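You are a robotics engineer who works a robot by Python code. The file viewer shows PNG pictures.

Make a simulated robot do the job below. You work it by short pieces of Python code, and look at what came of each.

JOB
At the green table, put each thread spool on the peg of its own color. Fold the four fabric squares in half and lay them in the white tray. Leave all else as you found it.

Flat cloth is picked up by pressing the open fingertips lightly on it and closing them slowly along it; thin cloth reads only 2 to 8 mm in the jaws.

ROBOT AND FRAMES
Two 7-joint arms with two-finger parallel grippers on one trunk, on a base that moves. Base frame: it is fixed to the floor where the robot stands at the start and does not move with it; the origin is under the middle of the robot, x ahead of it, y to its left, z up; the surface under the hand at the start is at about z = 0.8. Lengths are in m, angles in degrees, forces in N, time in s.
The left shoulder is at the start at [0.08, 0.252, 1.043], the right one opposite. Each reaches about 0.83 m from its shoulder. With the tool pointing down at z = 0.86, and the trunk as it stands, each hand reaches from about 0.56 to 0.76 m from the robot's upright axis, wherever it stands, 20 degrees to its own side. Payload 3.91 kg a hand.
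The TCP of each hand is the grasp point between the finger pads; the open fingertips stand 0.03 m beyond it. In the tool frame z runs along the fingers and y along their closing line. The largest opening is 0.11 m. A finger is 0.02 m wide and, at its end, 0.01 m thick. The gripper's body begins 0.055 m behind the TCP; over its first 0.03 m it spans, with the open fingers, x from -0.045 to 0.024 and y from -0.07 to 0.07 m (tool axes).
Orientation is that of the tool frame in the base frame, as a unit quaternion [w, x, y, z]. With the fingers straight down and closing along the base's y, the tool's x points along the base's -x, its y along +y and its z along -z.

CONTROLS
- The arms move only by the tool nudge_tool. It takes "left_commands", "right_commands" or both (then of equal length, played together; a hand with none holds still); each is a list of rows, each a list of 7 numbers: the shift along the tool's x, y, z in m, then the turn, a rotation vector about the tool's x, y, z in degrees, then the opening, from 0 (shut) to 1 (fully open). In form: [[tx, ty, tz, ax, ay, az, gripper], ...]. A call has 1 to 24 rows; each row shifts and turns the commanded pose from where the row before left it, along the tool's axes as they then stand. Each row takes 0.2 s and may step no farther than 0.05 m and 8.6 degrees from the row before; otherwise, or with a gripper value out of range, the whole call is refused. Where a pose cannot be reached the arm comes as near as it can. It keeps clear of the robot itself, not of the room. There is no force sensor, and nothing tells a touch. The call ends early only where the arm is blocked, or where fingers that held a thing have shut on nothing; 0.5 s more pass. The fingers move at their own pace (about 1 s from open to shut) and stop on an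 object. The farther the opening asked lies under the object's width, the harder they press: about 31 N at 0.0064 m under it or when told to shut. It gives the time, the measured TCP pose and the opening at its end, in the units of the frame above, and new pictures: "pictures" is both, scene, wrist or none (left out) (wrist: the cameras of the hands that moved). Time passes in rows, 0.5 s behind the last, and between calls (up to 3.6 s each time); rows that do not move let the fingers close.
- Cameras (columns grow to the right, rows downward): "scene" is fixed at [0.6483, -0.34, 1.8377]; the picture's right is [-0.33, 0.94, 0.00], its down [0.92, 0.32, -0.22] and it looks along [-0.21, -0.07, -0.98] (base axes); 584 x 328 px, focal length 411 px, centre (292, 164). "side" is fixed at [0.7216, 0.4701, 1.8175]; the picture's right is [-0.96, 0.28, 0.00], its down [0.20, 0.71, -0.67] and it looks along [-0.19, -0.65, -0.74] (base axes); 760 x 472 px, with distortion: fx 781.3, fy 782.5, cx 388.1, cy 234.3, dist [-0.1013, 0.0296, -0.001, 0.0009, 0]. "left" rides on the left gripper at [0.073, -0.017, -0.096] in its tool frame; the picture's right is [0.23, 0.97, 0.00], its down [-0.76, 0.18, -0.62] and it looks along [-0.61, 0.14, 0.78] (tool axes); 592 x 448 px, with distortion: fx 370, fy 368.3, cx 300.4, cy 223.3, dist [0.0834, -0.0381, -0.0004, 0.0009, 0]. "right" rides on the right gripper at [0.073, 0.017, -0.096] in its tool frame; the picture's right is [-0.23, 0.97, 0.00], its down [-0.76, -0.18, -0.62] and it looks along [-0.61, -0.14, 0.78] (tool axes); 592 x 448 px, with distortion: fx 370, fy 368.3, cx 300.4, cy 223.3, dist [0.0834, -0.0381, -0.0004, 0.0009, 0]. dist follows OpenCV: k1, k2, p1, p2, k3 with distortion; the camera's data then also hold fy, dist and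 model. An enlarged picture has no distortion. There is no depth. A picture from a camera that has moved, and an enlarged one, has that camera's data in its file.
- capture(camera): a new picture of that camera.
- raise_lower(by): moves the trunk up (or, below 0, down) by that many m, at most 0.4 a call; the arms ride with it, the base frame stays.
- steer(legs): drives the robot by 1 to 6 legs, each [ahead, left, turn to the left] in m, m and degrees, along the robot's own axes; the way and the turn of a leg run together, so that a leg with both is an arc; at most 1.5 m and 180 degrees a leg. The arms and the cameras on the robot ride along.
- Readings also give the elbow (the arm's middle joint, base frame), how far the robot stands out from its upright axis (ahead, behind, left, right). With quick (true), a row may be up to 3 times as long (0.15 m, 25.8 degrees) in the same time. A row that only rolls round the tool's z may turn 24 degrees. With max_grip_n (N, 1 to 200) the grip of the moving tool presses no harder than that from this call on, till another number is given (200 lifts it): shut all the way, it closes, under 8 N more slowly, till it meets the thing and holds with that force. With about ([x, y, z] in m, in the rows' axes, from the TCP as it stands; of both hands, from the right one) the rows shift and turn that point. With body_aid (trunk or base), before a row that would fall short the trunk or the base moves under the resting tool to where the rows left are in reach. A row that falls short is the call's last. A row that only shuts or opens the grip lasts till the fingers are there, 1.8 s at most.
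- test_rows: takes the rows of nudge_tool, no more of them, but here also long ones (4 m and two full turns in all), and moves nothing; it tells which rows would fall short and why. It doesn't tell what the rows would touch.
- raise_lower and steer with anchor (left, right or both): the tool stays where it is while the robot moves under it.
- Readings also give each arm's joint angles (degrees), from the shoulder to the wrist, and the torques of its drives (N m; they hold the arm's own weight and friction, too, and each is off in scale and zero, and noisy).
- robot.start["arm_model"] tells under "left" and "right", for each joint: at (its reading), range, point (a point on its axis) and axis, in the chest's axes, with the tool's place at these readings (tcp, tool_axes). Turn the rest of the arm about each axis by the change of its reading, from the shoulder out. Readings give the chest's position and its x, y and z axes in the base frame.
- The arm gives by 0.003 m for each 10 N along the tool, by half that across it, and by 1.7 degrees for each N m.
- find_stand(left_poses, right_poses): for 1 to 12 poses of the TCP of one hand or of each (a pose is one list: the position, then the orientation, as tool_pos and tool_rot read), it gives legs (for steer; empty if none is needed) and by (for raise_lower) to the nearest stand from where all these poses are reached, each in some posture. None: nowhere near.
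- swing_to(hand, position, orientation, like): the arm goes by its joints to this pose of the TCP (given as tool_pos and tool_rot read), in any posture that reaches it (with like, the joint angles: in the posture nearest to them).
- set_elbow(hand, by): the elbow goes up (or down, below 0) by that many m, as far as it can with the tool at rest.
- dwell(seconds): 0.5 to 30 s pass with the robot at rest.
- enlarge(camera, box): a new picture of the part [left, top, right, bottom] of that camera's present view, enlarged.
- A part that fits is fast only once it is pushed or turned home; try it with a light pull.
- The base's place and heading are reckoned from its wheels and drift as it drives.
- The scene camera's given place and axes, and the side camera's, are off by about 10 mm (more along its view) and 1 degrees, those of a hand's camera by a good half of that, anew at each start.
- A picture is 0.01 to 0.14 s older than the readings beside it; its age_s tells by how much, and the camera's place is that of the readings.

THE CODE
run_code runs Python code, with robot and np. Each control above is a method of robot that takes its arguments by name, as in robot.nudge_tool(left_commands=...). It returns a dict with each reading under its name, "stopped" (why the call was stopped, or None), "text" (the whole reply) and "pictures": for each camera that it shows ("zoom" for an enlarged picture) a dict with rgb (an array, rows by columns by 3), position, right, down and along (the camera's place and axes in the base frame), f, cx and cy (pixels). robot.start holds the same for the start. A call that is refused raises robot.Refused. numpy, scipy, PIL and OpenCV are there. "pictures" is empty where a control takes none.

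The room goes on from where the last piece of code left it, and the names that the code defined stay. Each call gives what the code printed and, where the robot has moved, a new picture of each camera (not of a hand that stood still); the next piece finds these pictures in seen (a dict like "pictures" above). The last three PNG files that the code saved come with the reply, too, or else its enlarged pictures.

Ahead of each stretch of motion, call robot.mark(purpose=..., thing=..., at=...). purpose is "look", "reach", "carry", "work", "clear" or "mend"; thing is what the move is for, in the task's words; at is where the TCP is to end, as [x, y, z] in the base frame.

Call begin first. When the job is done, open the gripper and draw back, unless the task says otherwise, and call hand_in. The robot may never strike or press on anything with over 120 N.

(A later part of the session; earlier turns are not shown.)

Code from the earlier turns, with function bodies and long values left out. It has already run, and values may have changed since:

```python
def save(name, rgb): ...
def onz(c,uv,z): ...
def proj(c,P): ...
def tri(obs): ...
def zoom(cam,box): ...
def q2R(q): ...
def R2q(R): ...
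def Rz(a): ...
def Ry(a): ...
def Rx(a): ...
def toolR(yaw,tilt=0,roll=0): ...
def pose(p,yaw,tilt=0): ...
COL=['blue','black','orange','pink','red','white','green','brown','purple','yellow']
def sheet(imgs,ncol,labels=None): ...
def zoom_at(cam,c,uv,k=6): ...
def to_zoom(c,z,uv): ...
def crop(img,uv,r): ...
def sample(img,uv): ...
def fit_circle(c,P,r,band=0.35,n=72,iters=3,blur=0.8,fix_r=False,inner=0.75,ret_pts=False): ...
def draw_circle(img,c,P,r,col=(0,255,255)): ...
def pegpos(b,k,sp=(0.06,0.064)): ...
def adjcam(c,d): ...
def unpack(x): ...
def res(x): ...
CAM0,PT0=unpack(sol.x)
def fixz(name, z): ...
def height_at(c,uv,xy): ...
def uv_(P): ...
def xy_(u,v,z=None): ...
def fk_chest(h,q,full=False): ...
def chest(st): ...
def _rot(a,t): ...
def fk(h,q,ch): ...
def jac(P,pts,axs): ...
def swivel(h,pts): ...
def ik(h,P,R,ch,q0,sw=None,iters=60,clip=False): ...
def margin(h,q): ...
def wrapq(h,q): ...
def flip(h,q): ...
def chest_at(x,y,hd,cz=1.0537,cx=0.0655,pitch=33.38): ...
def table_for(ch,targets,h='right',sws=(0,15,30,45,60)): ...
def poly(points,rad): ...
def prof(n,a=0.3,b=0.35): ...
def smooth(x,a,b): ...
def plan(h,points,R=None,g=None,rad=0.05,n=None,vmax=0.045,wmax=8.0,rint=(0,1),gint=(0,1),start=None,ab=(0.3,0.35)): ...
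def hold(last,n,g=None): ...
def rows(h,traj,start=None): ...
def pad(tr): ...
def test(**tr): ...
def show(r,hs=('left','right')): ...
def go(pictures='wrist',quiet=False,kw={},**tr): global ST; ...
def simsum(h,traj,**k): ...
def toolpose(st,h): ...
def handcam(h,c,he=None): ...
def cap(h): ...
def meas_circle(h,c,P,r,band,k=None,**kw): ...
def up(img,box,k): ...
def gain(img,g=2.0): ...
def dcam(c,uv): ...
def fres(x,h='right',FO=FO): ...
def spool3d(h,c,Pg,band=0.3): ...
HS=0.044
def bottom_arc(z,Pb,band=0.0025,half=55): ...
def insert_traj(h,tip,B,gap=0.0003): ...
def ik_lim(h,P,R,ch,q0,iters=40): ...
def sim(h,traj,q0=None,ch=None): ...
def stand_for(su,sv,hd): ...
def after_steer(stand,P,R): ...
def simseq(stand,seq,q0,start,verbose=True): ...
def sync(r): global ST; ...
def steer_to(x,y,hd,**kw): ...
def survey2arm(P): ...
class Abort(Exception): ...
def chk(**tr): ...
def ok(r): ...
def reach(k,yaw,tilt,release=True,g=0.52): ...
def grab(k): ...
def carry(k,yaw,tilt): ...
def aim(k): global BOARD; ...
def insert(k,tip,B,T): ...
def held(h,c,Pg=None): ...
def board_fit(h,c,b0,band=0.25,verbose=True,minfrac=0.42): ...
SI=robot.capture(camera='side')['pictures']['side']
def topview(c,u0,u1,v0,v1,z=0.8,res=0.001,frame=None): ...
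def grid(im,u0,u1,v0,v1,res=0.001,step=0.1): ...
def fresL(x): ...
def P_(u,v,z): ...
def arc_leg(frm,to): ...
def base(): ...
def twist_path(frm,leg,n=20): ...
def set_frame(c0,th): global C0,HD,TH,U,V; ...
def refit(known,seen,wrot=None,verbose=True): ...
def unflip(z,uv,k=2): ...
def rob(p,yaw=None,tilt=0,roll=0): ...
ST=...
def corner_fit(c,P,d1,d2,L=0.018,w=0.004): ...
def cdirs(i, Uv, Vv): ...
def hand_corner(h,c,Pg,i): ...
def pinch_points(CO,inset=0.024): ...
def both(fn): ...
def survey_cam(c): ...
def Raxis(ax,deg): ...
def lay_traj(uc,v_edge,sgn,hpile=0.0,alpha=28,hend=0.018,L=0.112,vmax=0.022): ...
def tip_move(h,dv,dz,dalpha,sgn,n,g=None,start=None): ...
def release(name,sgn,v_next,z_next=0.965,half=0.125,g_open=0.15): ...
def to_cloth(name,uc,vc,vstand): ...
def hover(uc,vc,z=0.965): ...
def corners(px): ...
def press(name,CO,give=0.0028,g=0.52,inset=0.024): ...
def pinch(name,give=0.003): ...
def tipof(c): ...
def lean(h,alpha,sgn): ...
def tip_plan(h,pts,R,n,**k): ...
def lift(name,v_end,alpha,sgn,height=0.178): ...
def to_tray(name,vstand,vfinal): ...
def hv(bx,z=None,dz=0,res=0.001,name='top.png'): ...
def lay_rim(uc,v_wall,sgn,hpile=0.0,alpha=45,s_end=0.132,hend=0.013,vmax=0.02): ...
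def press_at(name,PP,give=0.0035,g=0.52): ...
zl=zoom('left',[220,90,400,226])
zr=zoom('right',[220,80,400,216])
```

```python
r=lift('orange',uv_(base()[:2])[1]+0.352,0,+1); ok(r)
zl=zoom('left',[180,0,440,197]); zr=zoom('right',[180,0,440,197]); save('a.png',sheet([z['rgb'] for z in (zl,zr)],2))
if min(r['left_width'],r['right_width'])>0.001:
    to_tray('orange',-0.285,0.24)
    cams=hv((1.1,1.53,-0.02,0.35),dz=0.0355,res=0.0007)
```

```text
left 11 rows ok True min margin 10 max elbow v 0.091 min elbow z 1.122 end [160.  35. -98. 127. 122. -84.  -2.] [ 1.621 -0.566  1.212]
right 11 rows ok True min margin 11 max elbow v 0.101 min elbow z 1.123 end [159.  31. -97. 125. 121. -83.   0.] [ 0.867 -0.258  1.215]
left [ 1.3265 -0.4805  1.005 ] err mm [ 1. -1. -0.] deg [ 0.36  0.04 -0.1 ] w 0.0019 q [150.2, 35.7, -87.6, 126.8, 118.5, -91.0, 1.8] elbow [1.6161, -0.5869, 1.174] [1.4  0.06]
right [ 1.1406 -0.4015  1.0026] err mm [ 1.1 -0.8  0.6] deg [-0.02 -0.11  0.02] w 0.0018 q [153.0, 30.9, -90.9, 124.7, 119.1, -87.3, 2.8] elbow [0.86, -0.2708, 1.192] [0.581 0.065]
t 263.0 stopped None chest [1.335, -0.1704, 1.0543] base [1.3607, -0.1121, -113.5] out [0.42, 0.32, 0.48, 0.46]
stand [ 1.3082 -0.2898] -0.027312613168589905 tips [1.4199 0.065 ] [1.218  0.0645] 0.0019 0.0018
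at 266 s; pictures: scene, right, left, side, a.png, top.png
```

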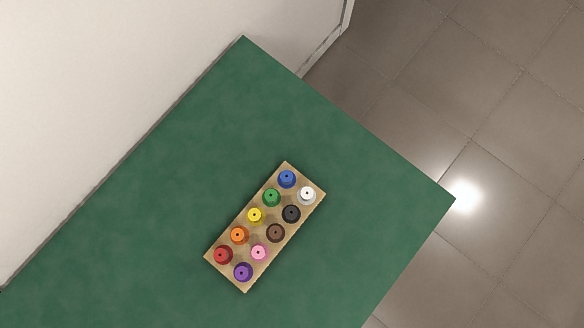

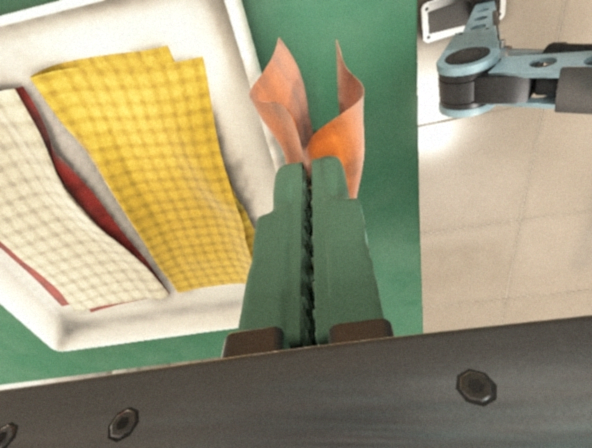

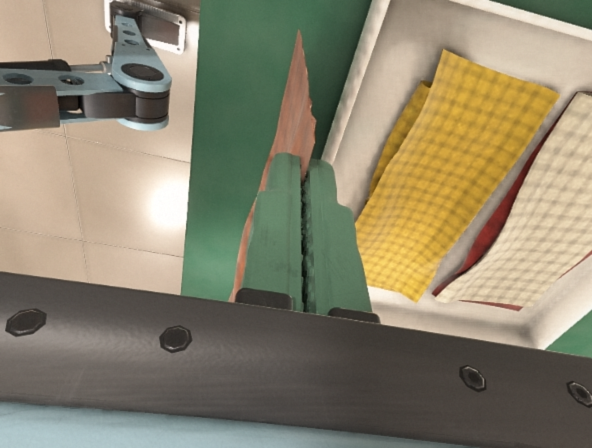

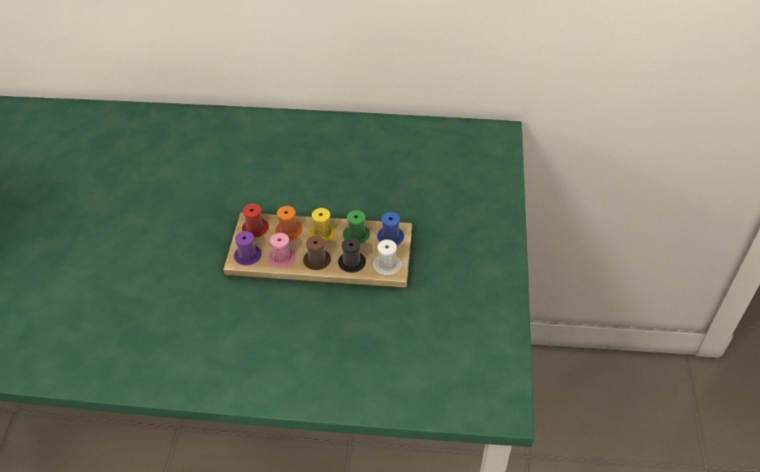

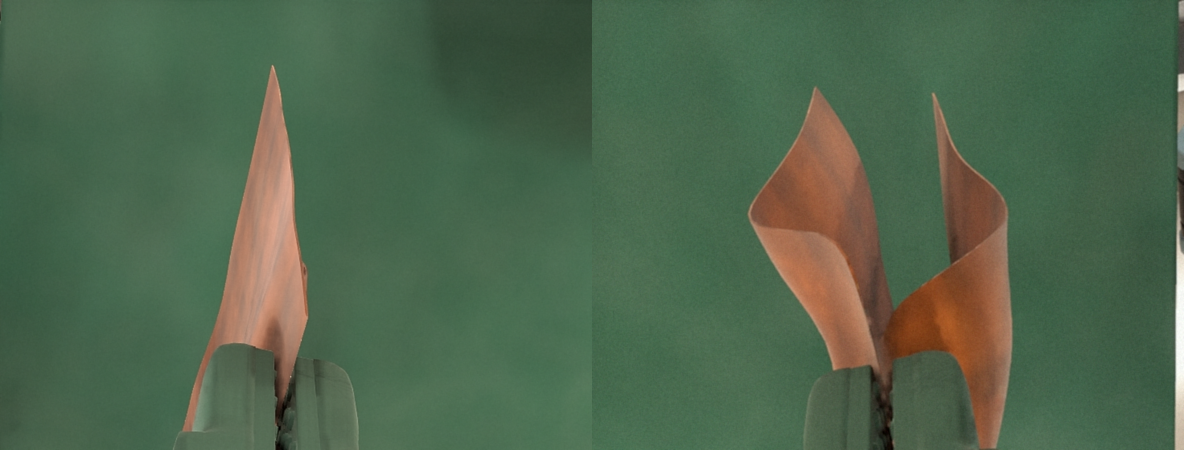

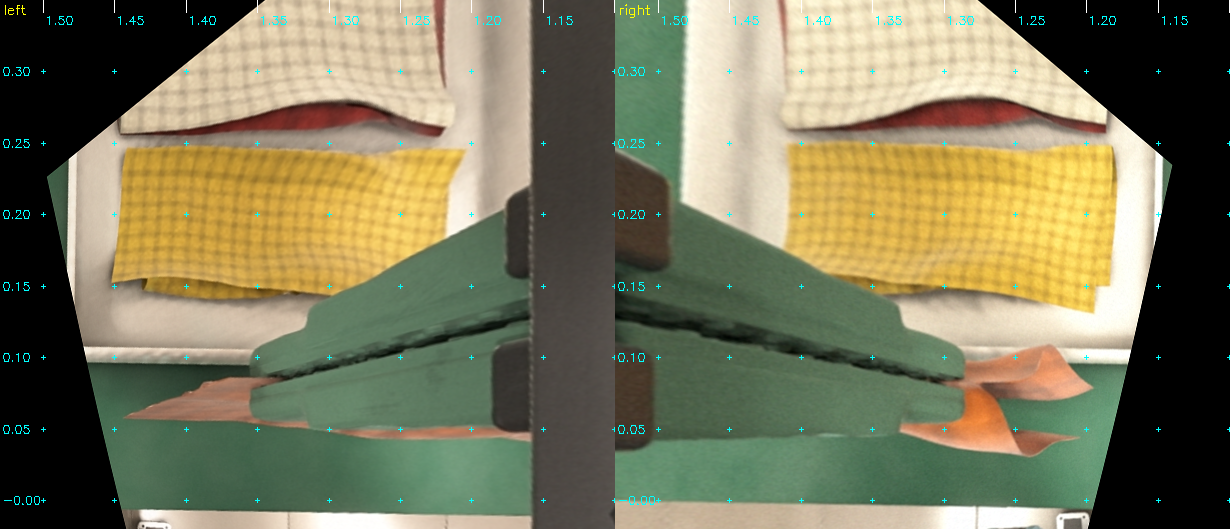

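```python
tr=lay_rim(1.316,0.104,+1,hpile=0.009,s_end=0.129,alpha=40)
r=go(**tr); print(r['left_joint torques'],r['right_joint torques'])
zl=zoom('left',[100,0,400,227]); zr=zoom('right',[230,0,530,227]); save('a.png',sheet([z['rgb'] for z in (zl,zr)],2))
cams=hv((1.1,1.53,0.05,0.4),dz=0.014,res=0.0007)
```

```text
left 15 rows ok True min margin 4 max elbow v 0.126 min elbow z 1.035 end [ 123.   11. -100.   53.  123. -111.  -46.] [ 1.769 -0.723  1.035]
right 15 rows ok True min margin 5 max elbow v 0.126 min elbow z 1.038 end [ 124.    8. -103.   50.  126. -110.  -46.] [ 1.256 -0.506  1.038]
left [ 1.5549 -0.7695  0.8472] err mm [-1.5  0.5  0.2] deg [ 0.08 -0.01  0.03] w 0.0019 q [122.3, 11.3, -99.1, 52.5, 122.0, -112.0, -45.5] elbow [1.768, -0.722, 1.033] [1.593 0.126]
right [ 1.3697 -0.6911  0.8439] err mm [-0.8  0.1 -0.1] deg [0.12 0.16 0.21] w 0.0019 q [123.1, 7.7, -102.2, 49.6, 124.5, -110.7, -46.1] elbow [1.256, -0.5061, 1.0357] [1.037 0.127]
t 270.3 stopped None chest [1.6395, -0.2881, 1.0548] base [1.6676, -0.2283, -113.0] out [0.73, 0.32, 0.36, 0.34]
[22.47, 0.13, 5.97, -0.31, 0.38, -0.22, 0.12] [22.74, -0.59, 4.35, -2.19, 0.5, -0.43, 0.09]
at 270 s; pictures: scene, right, left, side, a.png, top.png
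```

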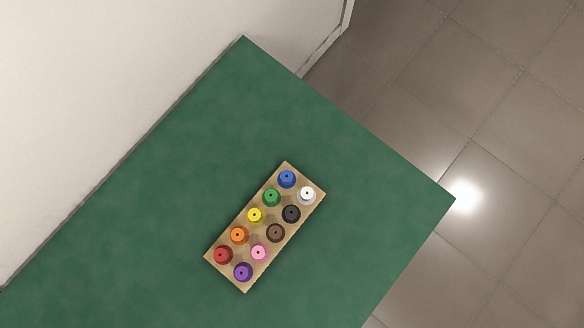

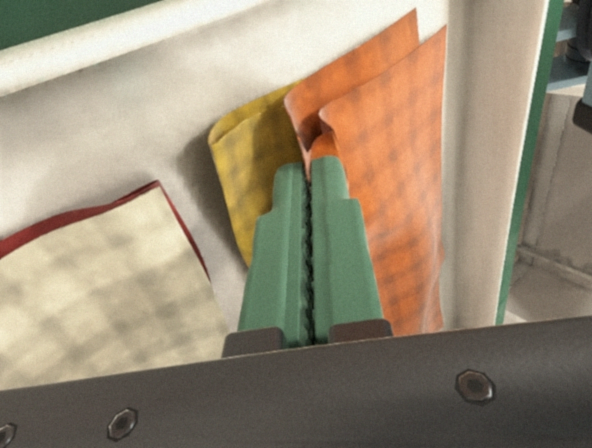

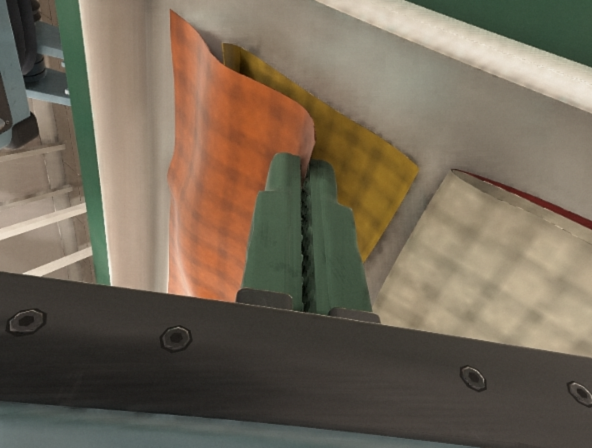

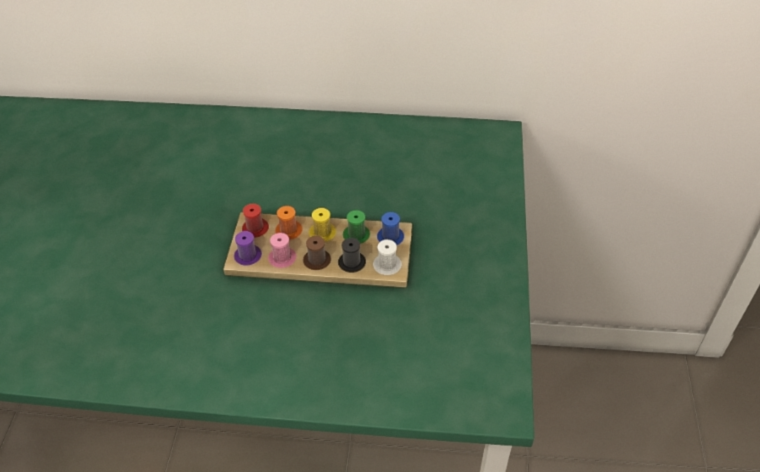

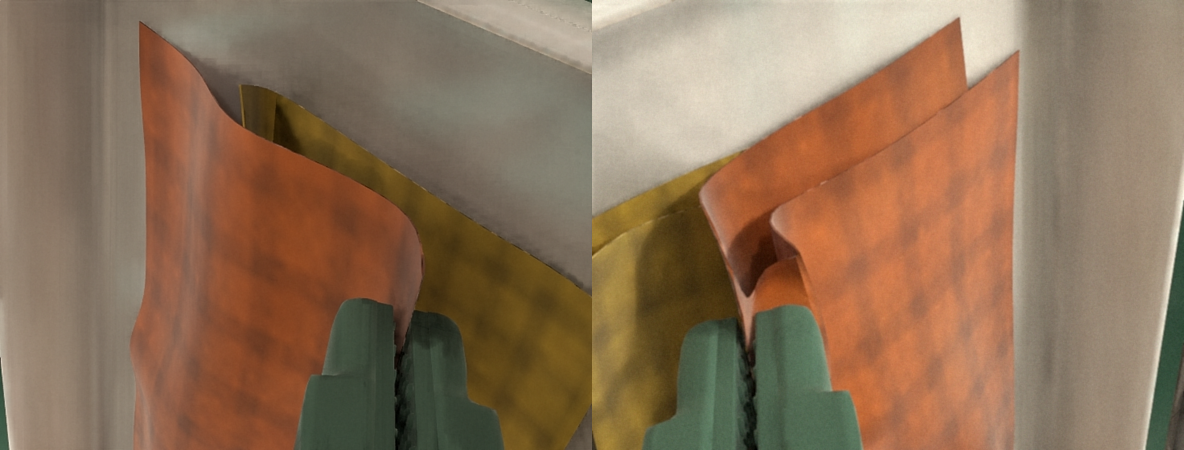

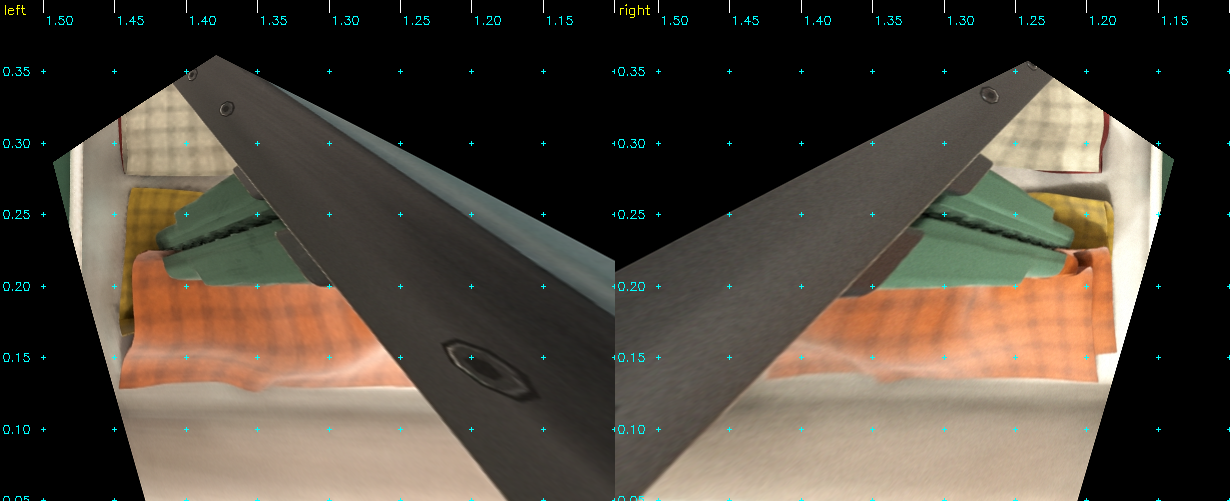

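```python
r=release('orange',+1,0.20,z_next=0.99,half=0.15)
cams=hv((1.1,1.53,0.05,0.48),dz=0.012,res=0.0007)
zl=zoom('left',[150,0,450,227]); zr=zoom('right',[150,0,450,227]); save('a.png',sheet([z['rgb'] for z in (zl,zr)],2))
```

```text
left 14 rows ok True min margin 2 max elbow v 0.127 min elbow z 1.033 end [ 151.   37. -102.  105.  112.  -90.  -25.] [ 1.928 -0.705  1.17 ]
right 14 rows ok True min margin 2 max elbow v 0.127 min elbow z 1.036 end [ 152.   33. -103.  103.  114.  -88.  -23.] [ 1.153 -0.383  1.178]
left [ 1.6207 -0.7403  0.9899] err mm [-1.3  0.7 -0.1] deg [ 0.   -0.    0.02] w 0.057 q [145.8, 37.5, -94.9, 104.7, 109.4, -94.0, -22.8] elbow [1.926, -0.7128, 1.1491] [1.735 0.055]
right [ 1.3445 -0.6242  0.9898] err mm [-1.3 -0.3 -0.2] deg [-0.05 -0.22  0.13] w 0.0568 q [148.6, 34.1, -98.7, 103.3, 111.7, -90.7, -22.4] elbow [1.147, -0.3858, 1.164] [0.89  0.058]
t 273.8 stopped None chest [1.6396, -0.2882, 1.0543] base [1.6676, -0.2283, -113.0] out [0.54, 0.32, 0.5, 0.48]
at 274 s; pictures: scene, right, left, side, top.png, a.png
```

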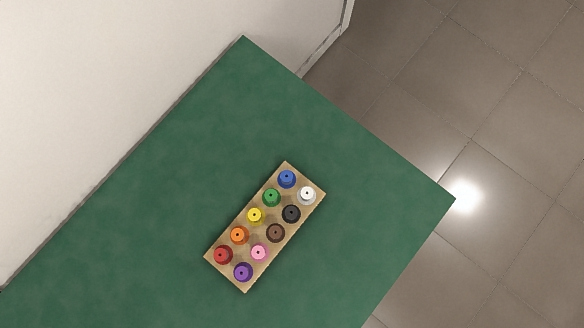

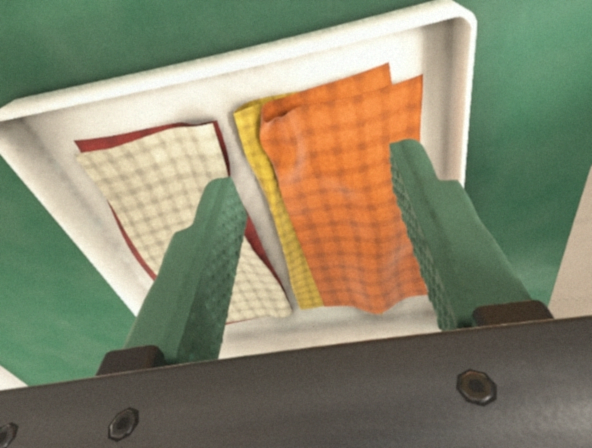

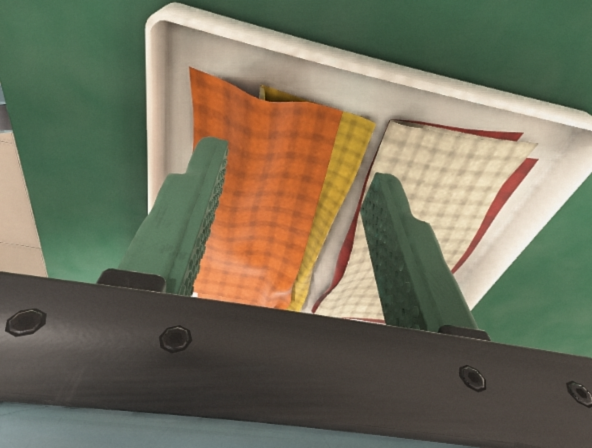

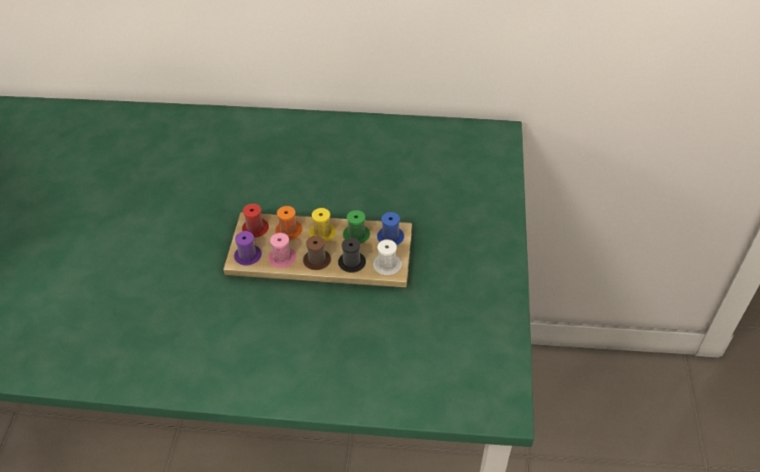

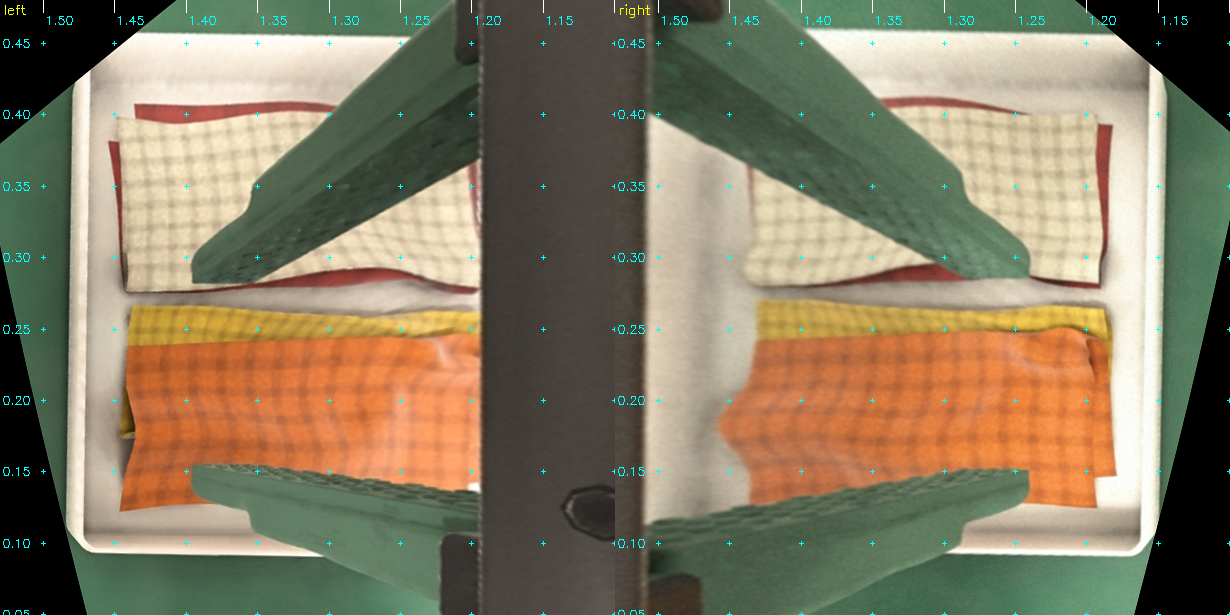

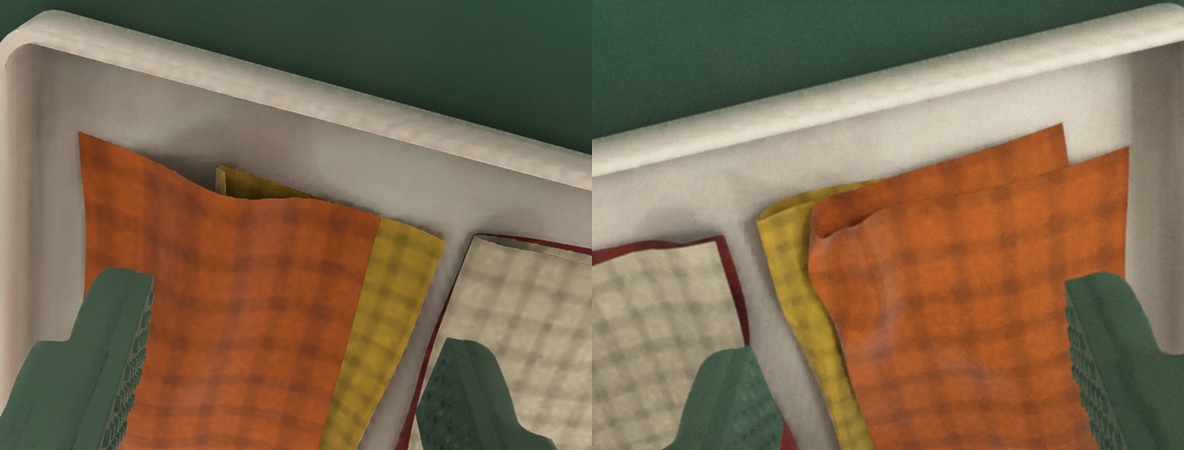

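```python
zl=handcam('left',zoom('left',[215,55,315,131])); zr=handcam('right',zoom('right',[300,255,440,345])); 
zl2=handcam('left',zoom('left',[180,240,340,330]))
save('a.png',sheet([gain(zl['rgb'],1.5),gain(zr['rgb'],1.2)],2)); save('b.png',zl2['rgb'])
cl=handcam('left',cap('left')); cr=handcam('right',cap('right'))
for n,a,b in (('orange bump',(268,101),(382,316)),('orange fold left',(342,110),(323,306)),('yellow fold left',(374,121),(299,309)),('cream fold left',(389,119),(289,317))):
    X,e=tri([(cl,a),(cr,b)]); print(n,uv_(X).round(3),'above table mm',round((X[2]-0.7955)*1000,1),np.round(e,4))
```

```text
orange bump [1.441 0.18 ] above table mm 27.7 [0.0006 0.0006]
orange fold left [1.438 0.242] above table mm 4.5 [0.0024 0.0024]
yellow fold left [1.435 0.27 ] above table mm 5.6 [0.0028 0.0028]
cream fold left [1.441 0.281] above table mm 10.0 [0.0048 0.0048]
at 274 s; pictures: a.png, b.png
```

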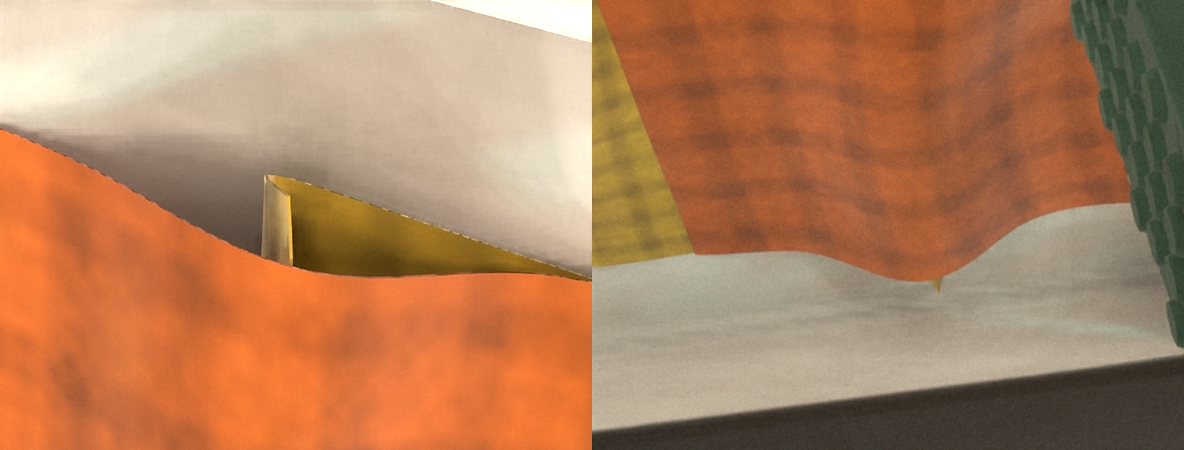

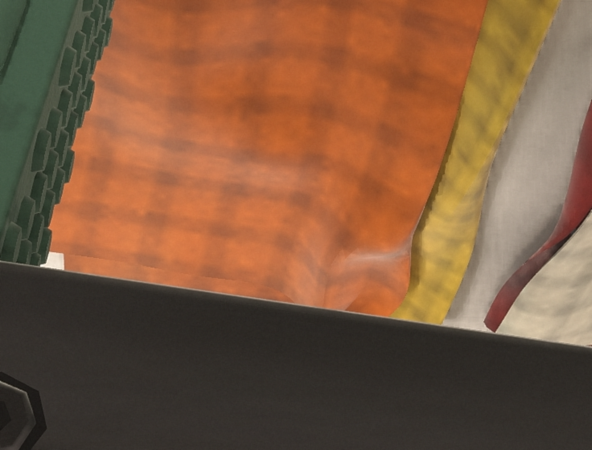

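```python
tr=both(lambda h,n:plan(h,[P_(1.316+(0.19 if h=='left' else -0.19),0.12,1.02)],g=1.0,n=n,vmax=0.03))
for h in tr: simsum(h,tr[h])
chk(**tr); robot.mark(purpose='clear',thing='white tray with the folded fabric squares',at=list(map(float,tr['right'][-1][0])))
r=go(**tr)
cams=hv((1.1,1.6,-0.03,0.5),dz=0.012,res=0.0008)
SC=robot.capture(camera='scene')['pictures']['scene']
for k in COL:
    zz=fixz('scene',zoom_at('scene',SC,proj(CAM0['scene'],PT0['p_'+k])[0],6)); q=fit_circle(zz,PT0['p_'+k]+[0,0,HS],0.00378,band=0.5)
    print(k,'hole off its peg by mm',round(np.linalg.norm((q['P']-PT0['p_'+k])[:2])*1000,1))
save('b.png',zoom_at('side',SI,(318,240),3.2)['rgb'])
```

```text
left 5 rows ok True min margin 18 max elbow v 0.049 min elbow z 1.150 end [152.  49. -92. 120. 116. -97. -17.] [ 1.994 -0.689  1.157]
right 5 rows ok True min margin 15 max elbow v 0.053 min elbow z 1.167 end [155.  45. -96. 120. 118. -94. -16.] [ 1.118 -0.323  1.176]
left [ 1.689  -0.6829  1.02  ] err mm [-1.  0.  0.] deg [ 0.05  0.22 -0.1 ] w 0.1098 q [151.9, 48.8, -91.6, 120.4, 116.4, -97.2, -16.9] elbow [1.9939, -0.6892, 1.157] [1.788 0.007]
right [ 1.3387 -0.5353  1.0198] err mm [-1.5 -0.7 -0.2] deg [-0.14 -0.09  0.13] w 0.1097 q [154.0, 45.3, -94.3, 119.6, 117.3, -94.6, -15.5] elbow [1.116, -0.3242, 1.1711] [0.837 0.014]
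t 275.2 stopped None chest [1.6395, -0.2885, 1.0539] base [1.6676, -0.2283, -113.0] out [0.48, 0.32, 0.55, 0.53]
blue hole off its peg by mm 0.2
black hole off its peg by mm 0.5
orange hole off its peg by mm 0.7
pink hole off its peg by mm 0.2
red hole off its peg by mm 0.6
white hole off its peg by mm 0.4
green hole off its peg by mm 1.0
brown hole off its peg by mm 0.9
purple hole off its peg by mm 1.0
yellow hole off its peg by mm 0.5
at 275 s; pictures: scene, right, left, side, top.png, b.png
```

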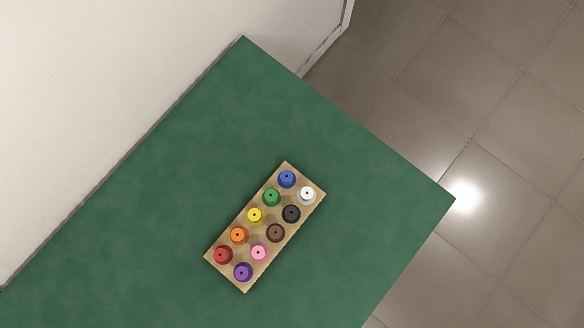

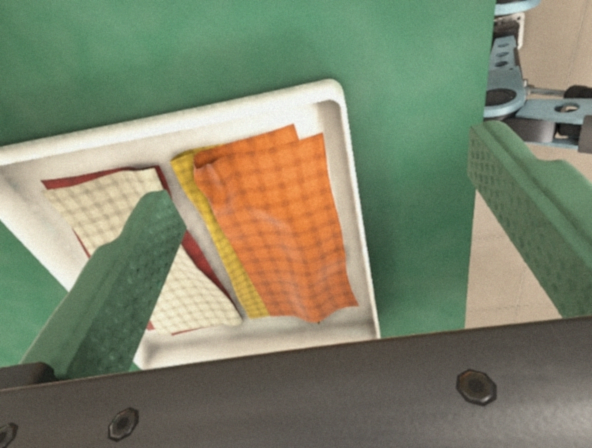

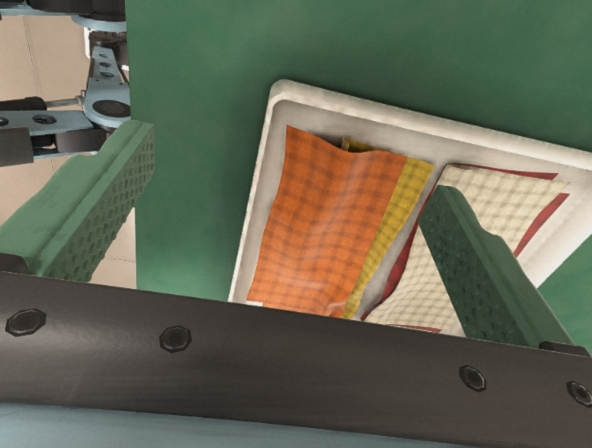

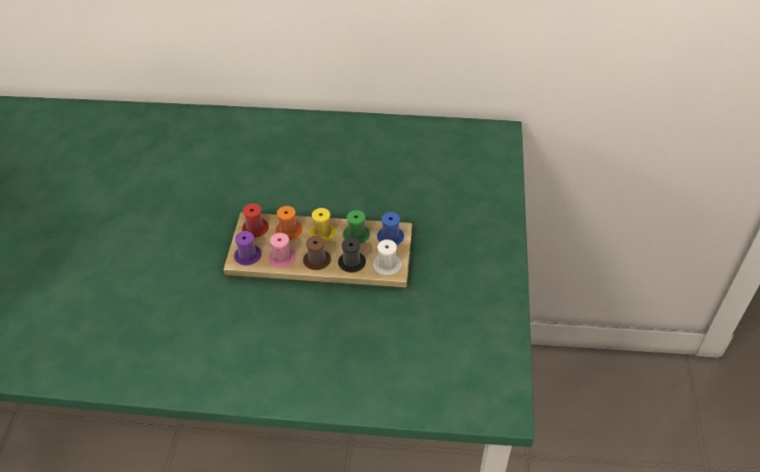

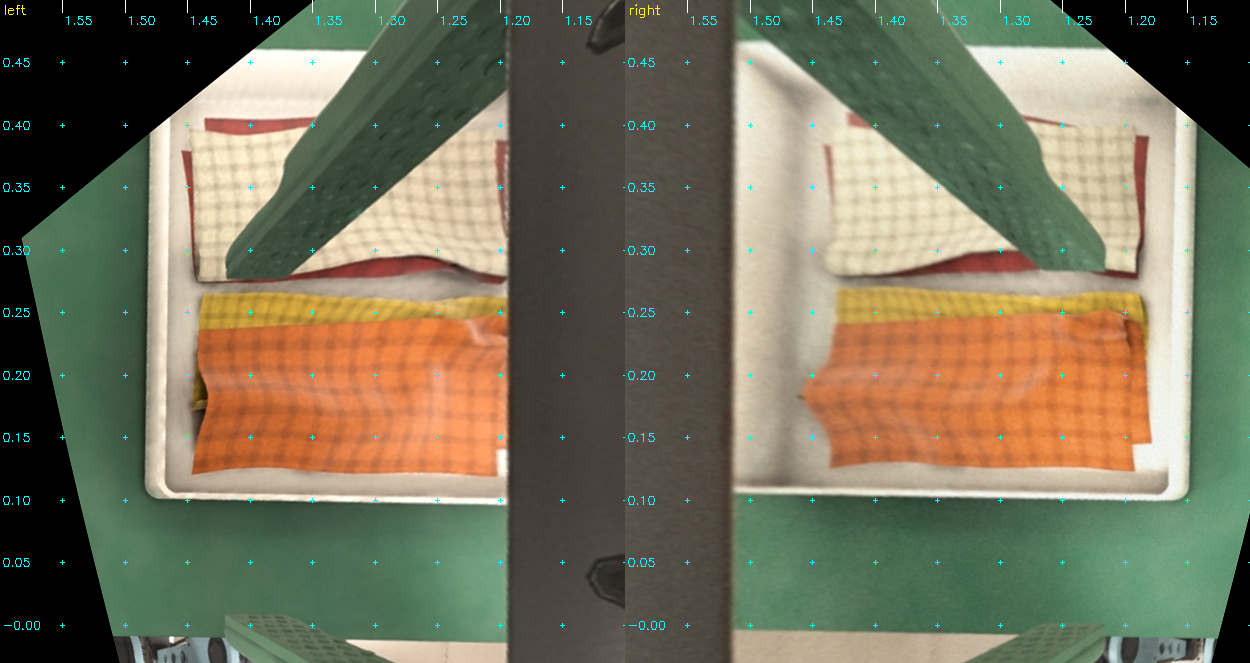

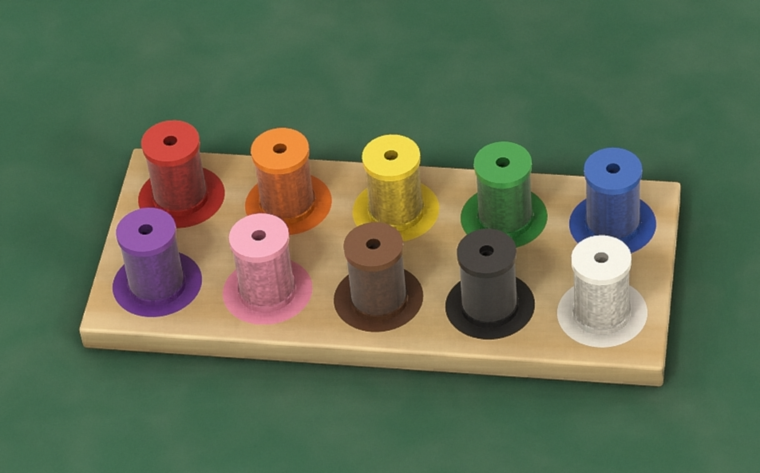

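Request:
hand_in()

```text
Handed in.
```

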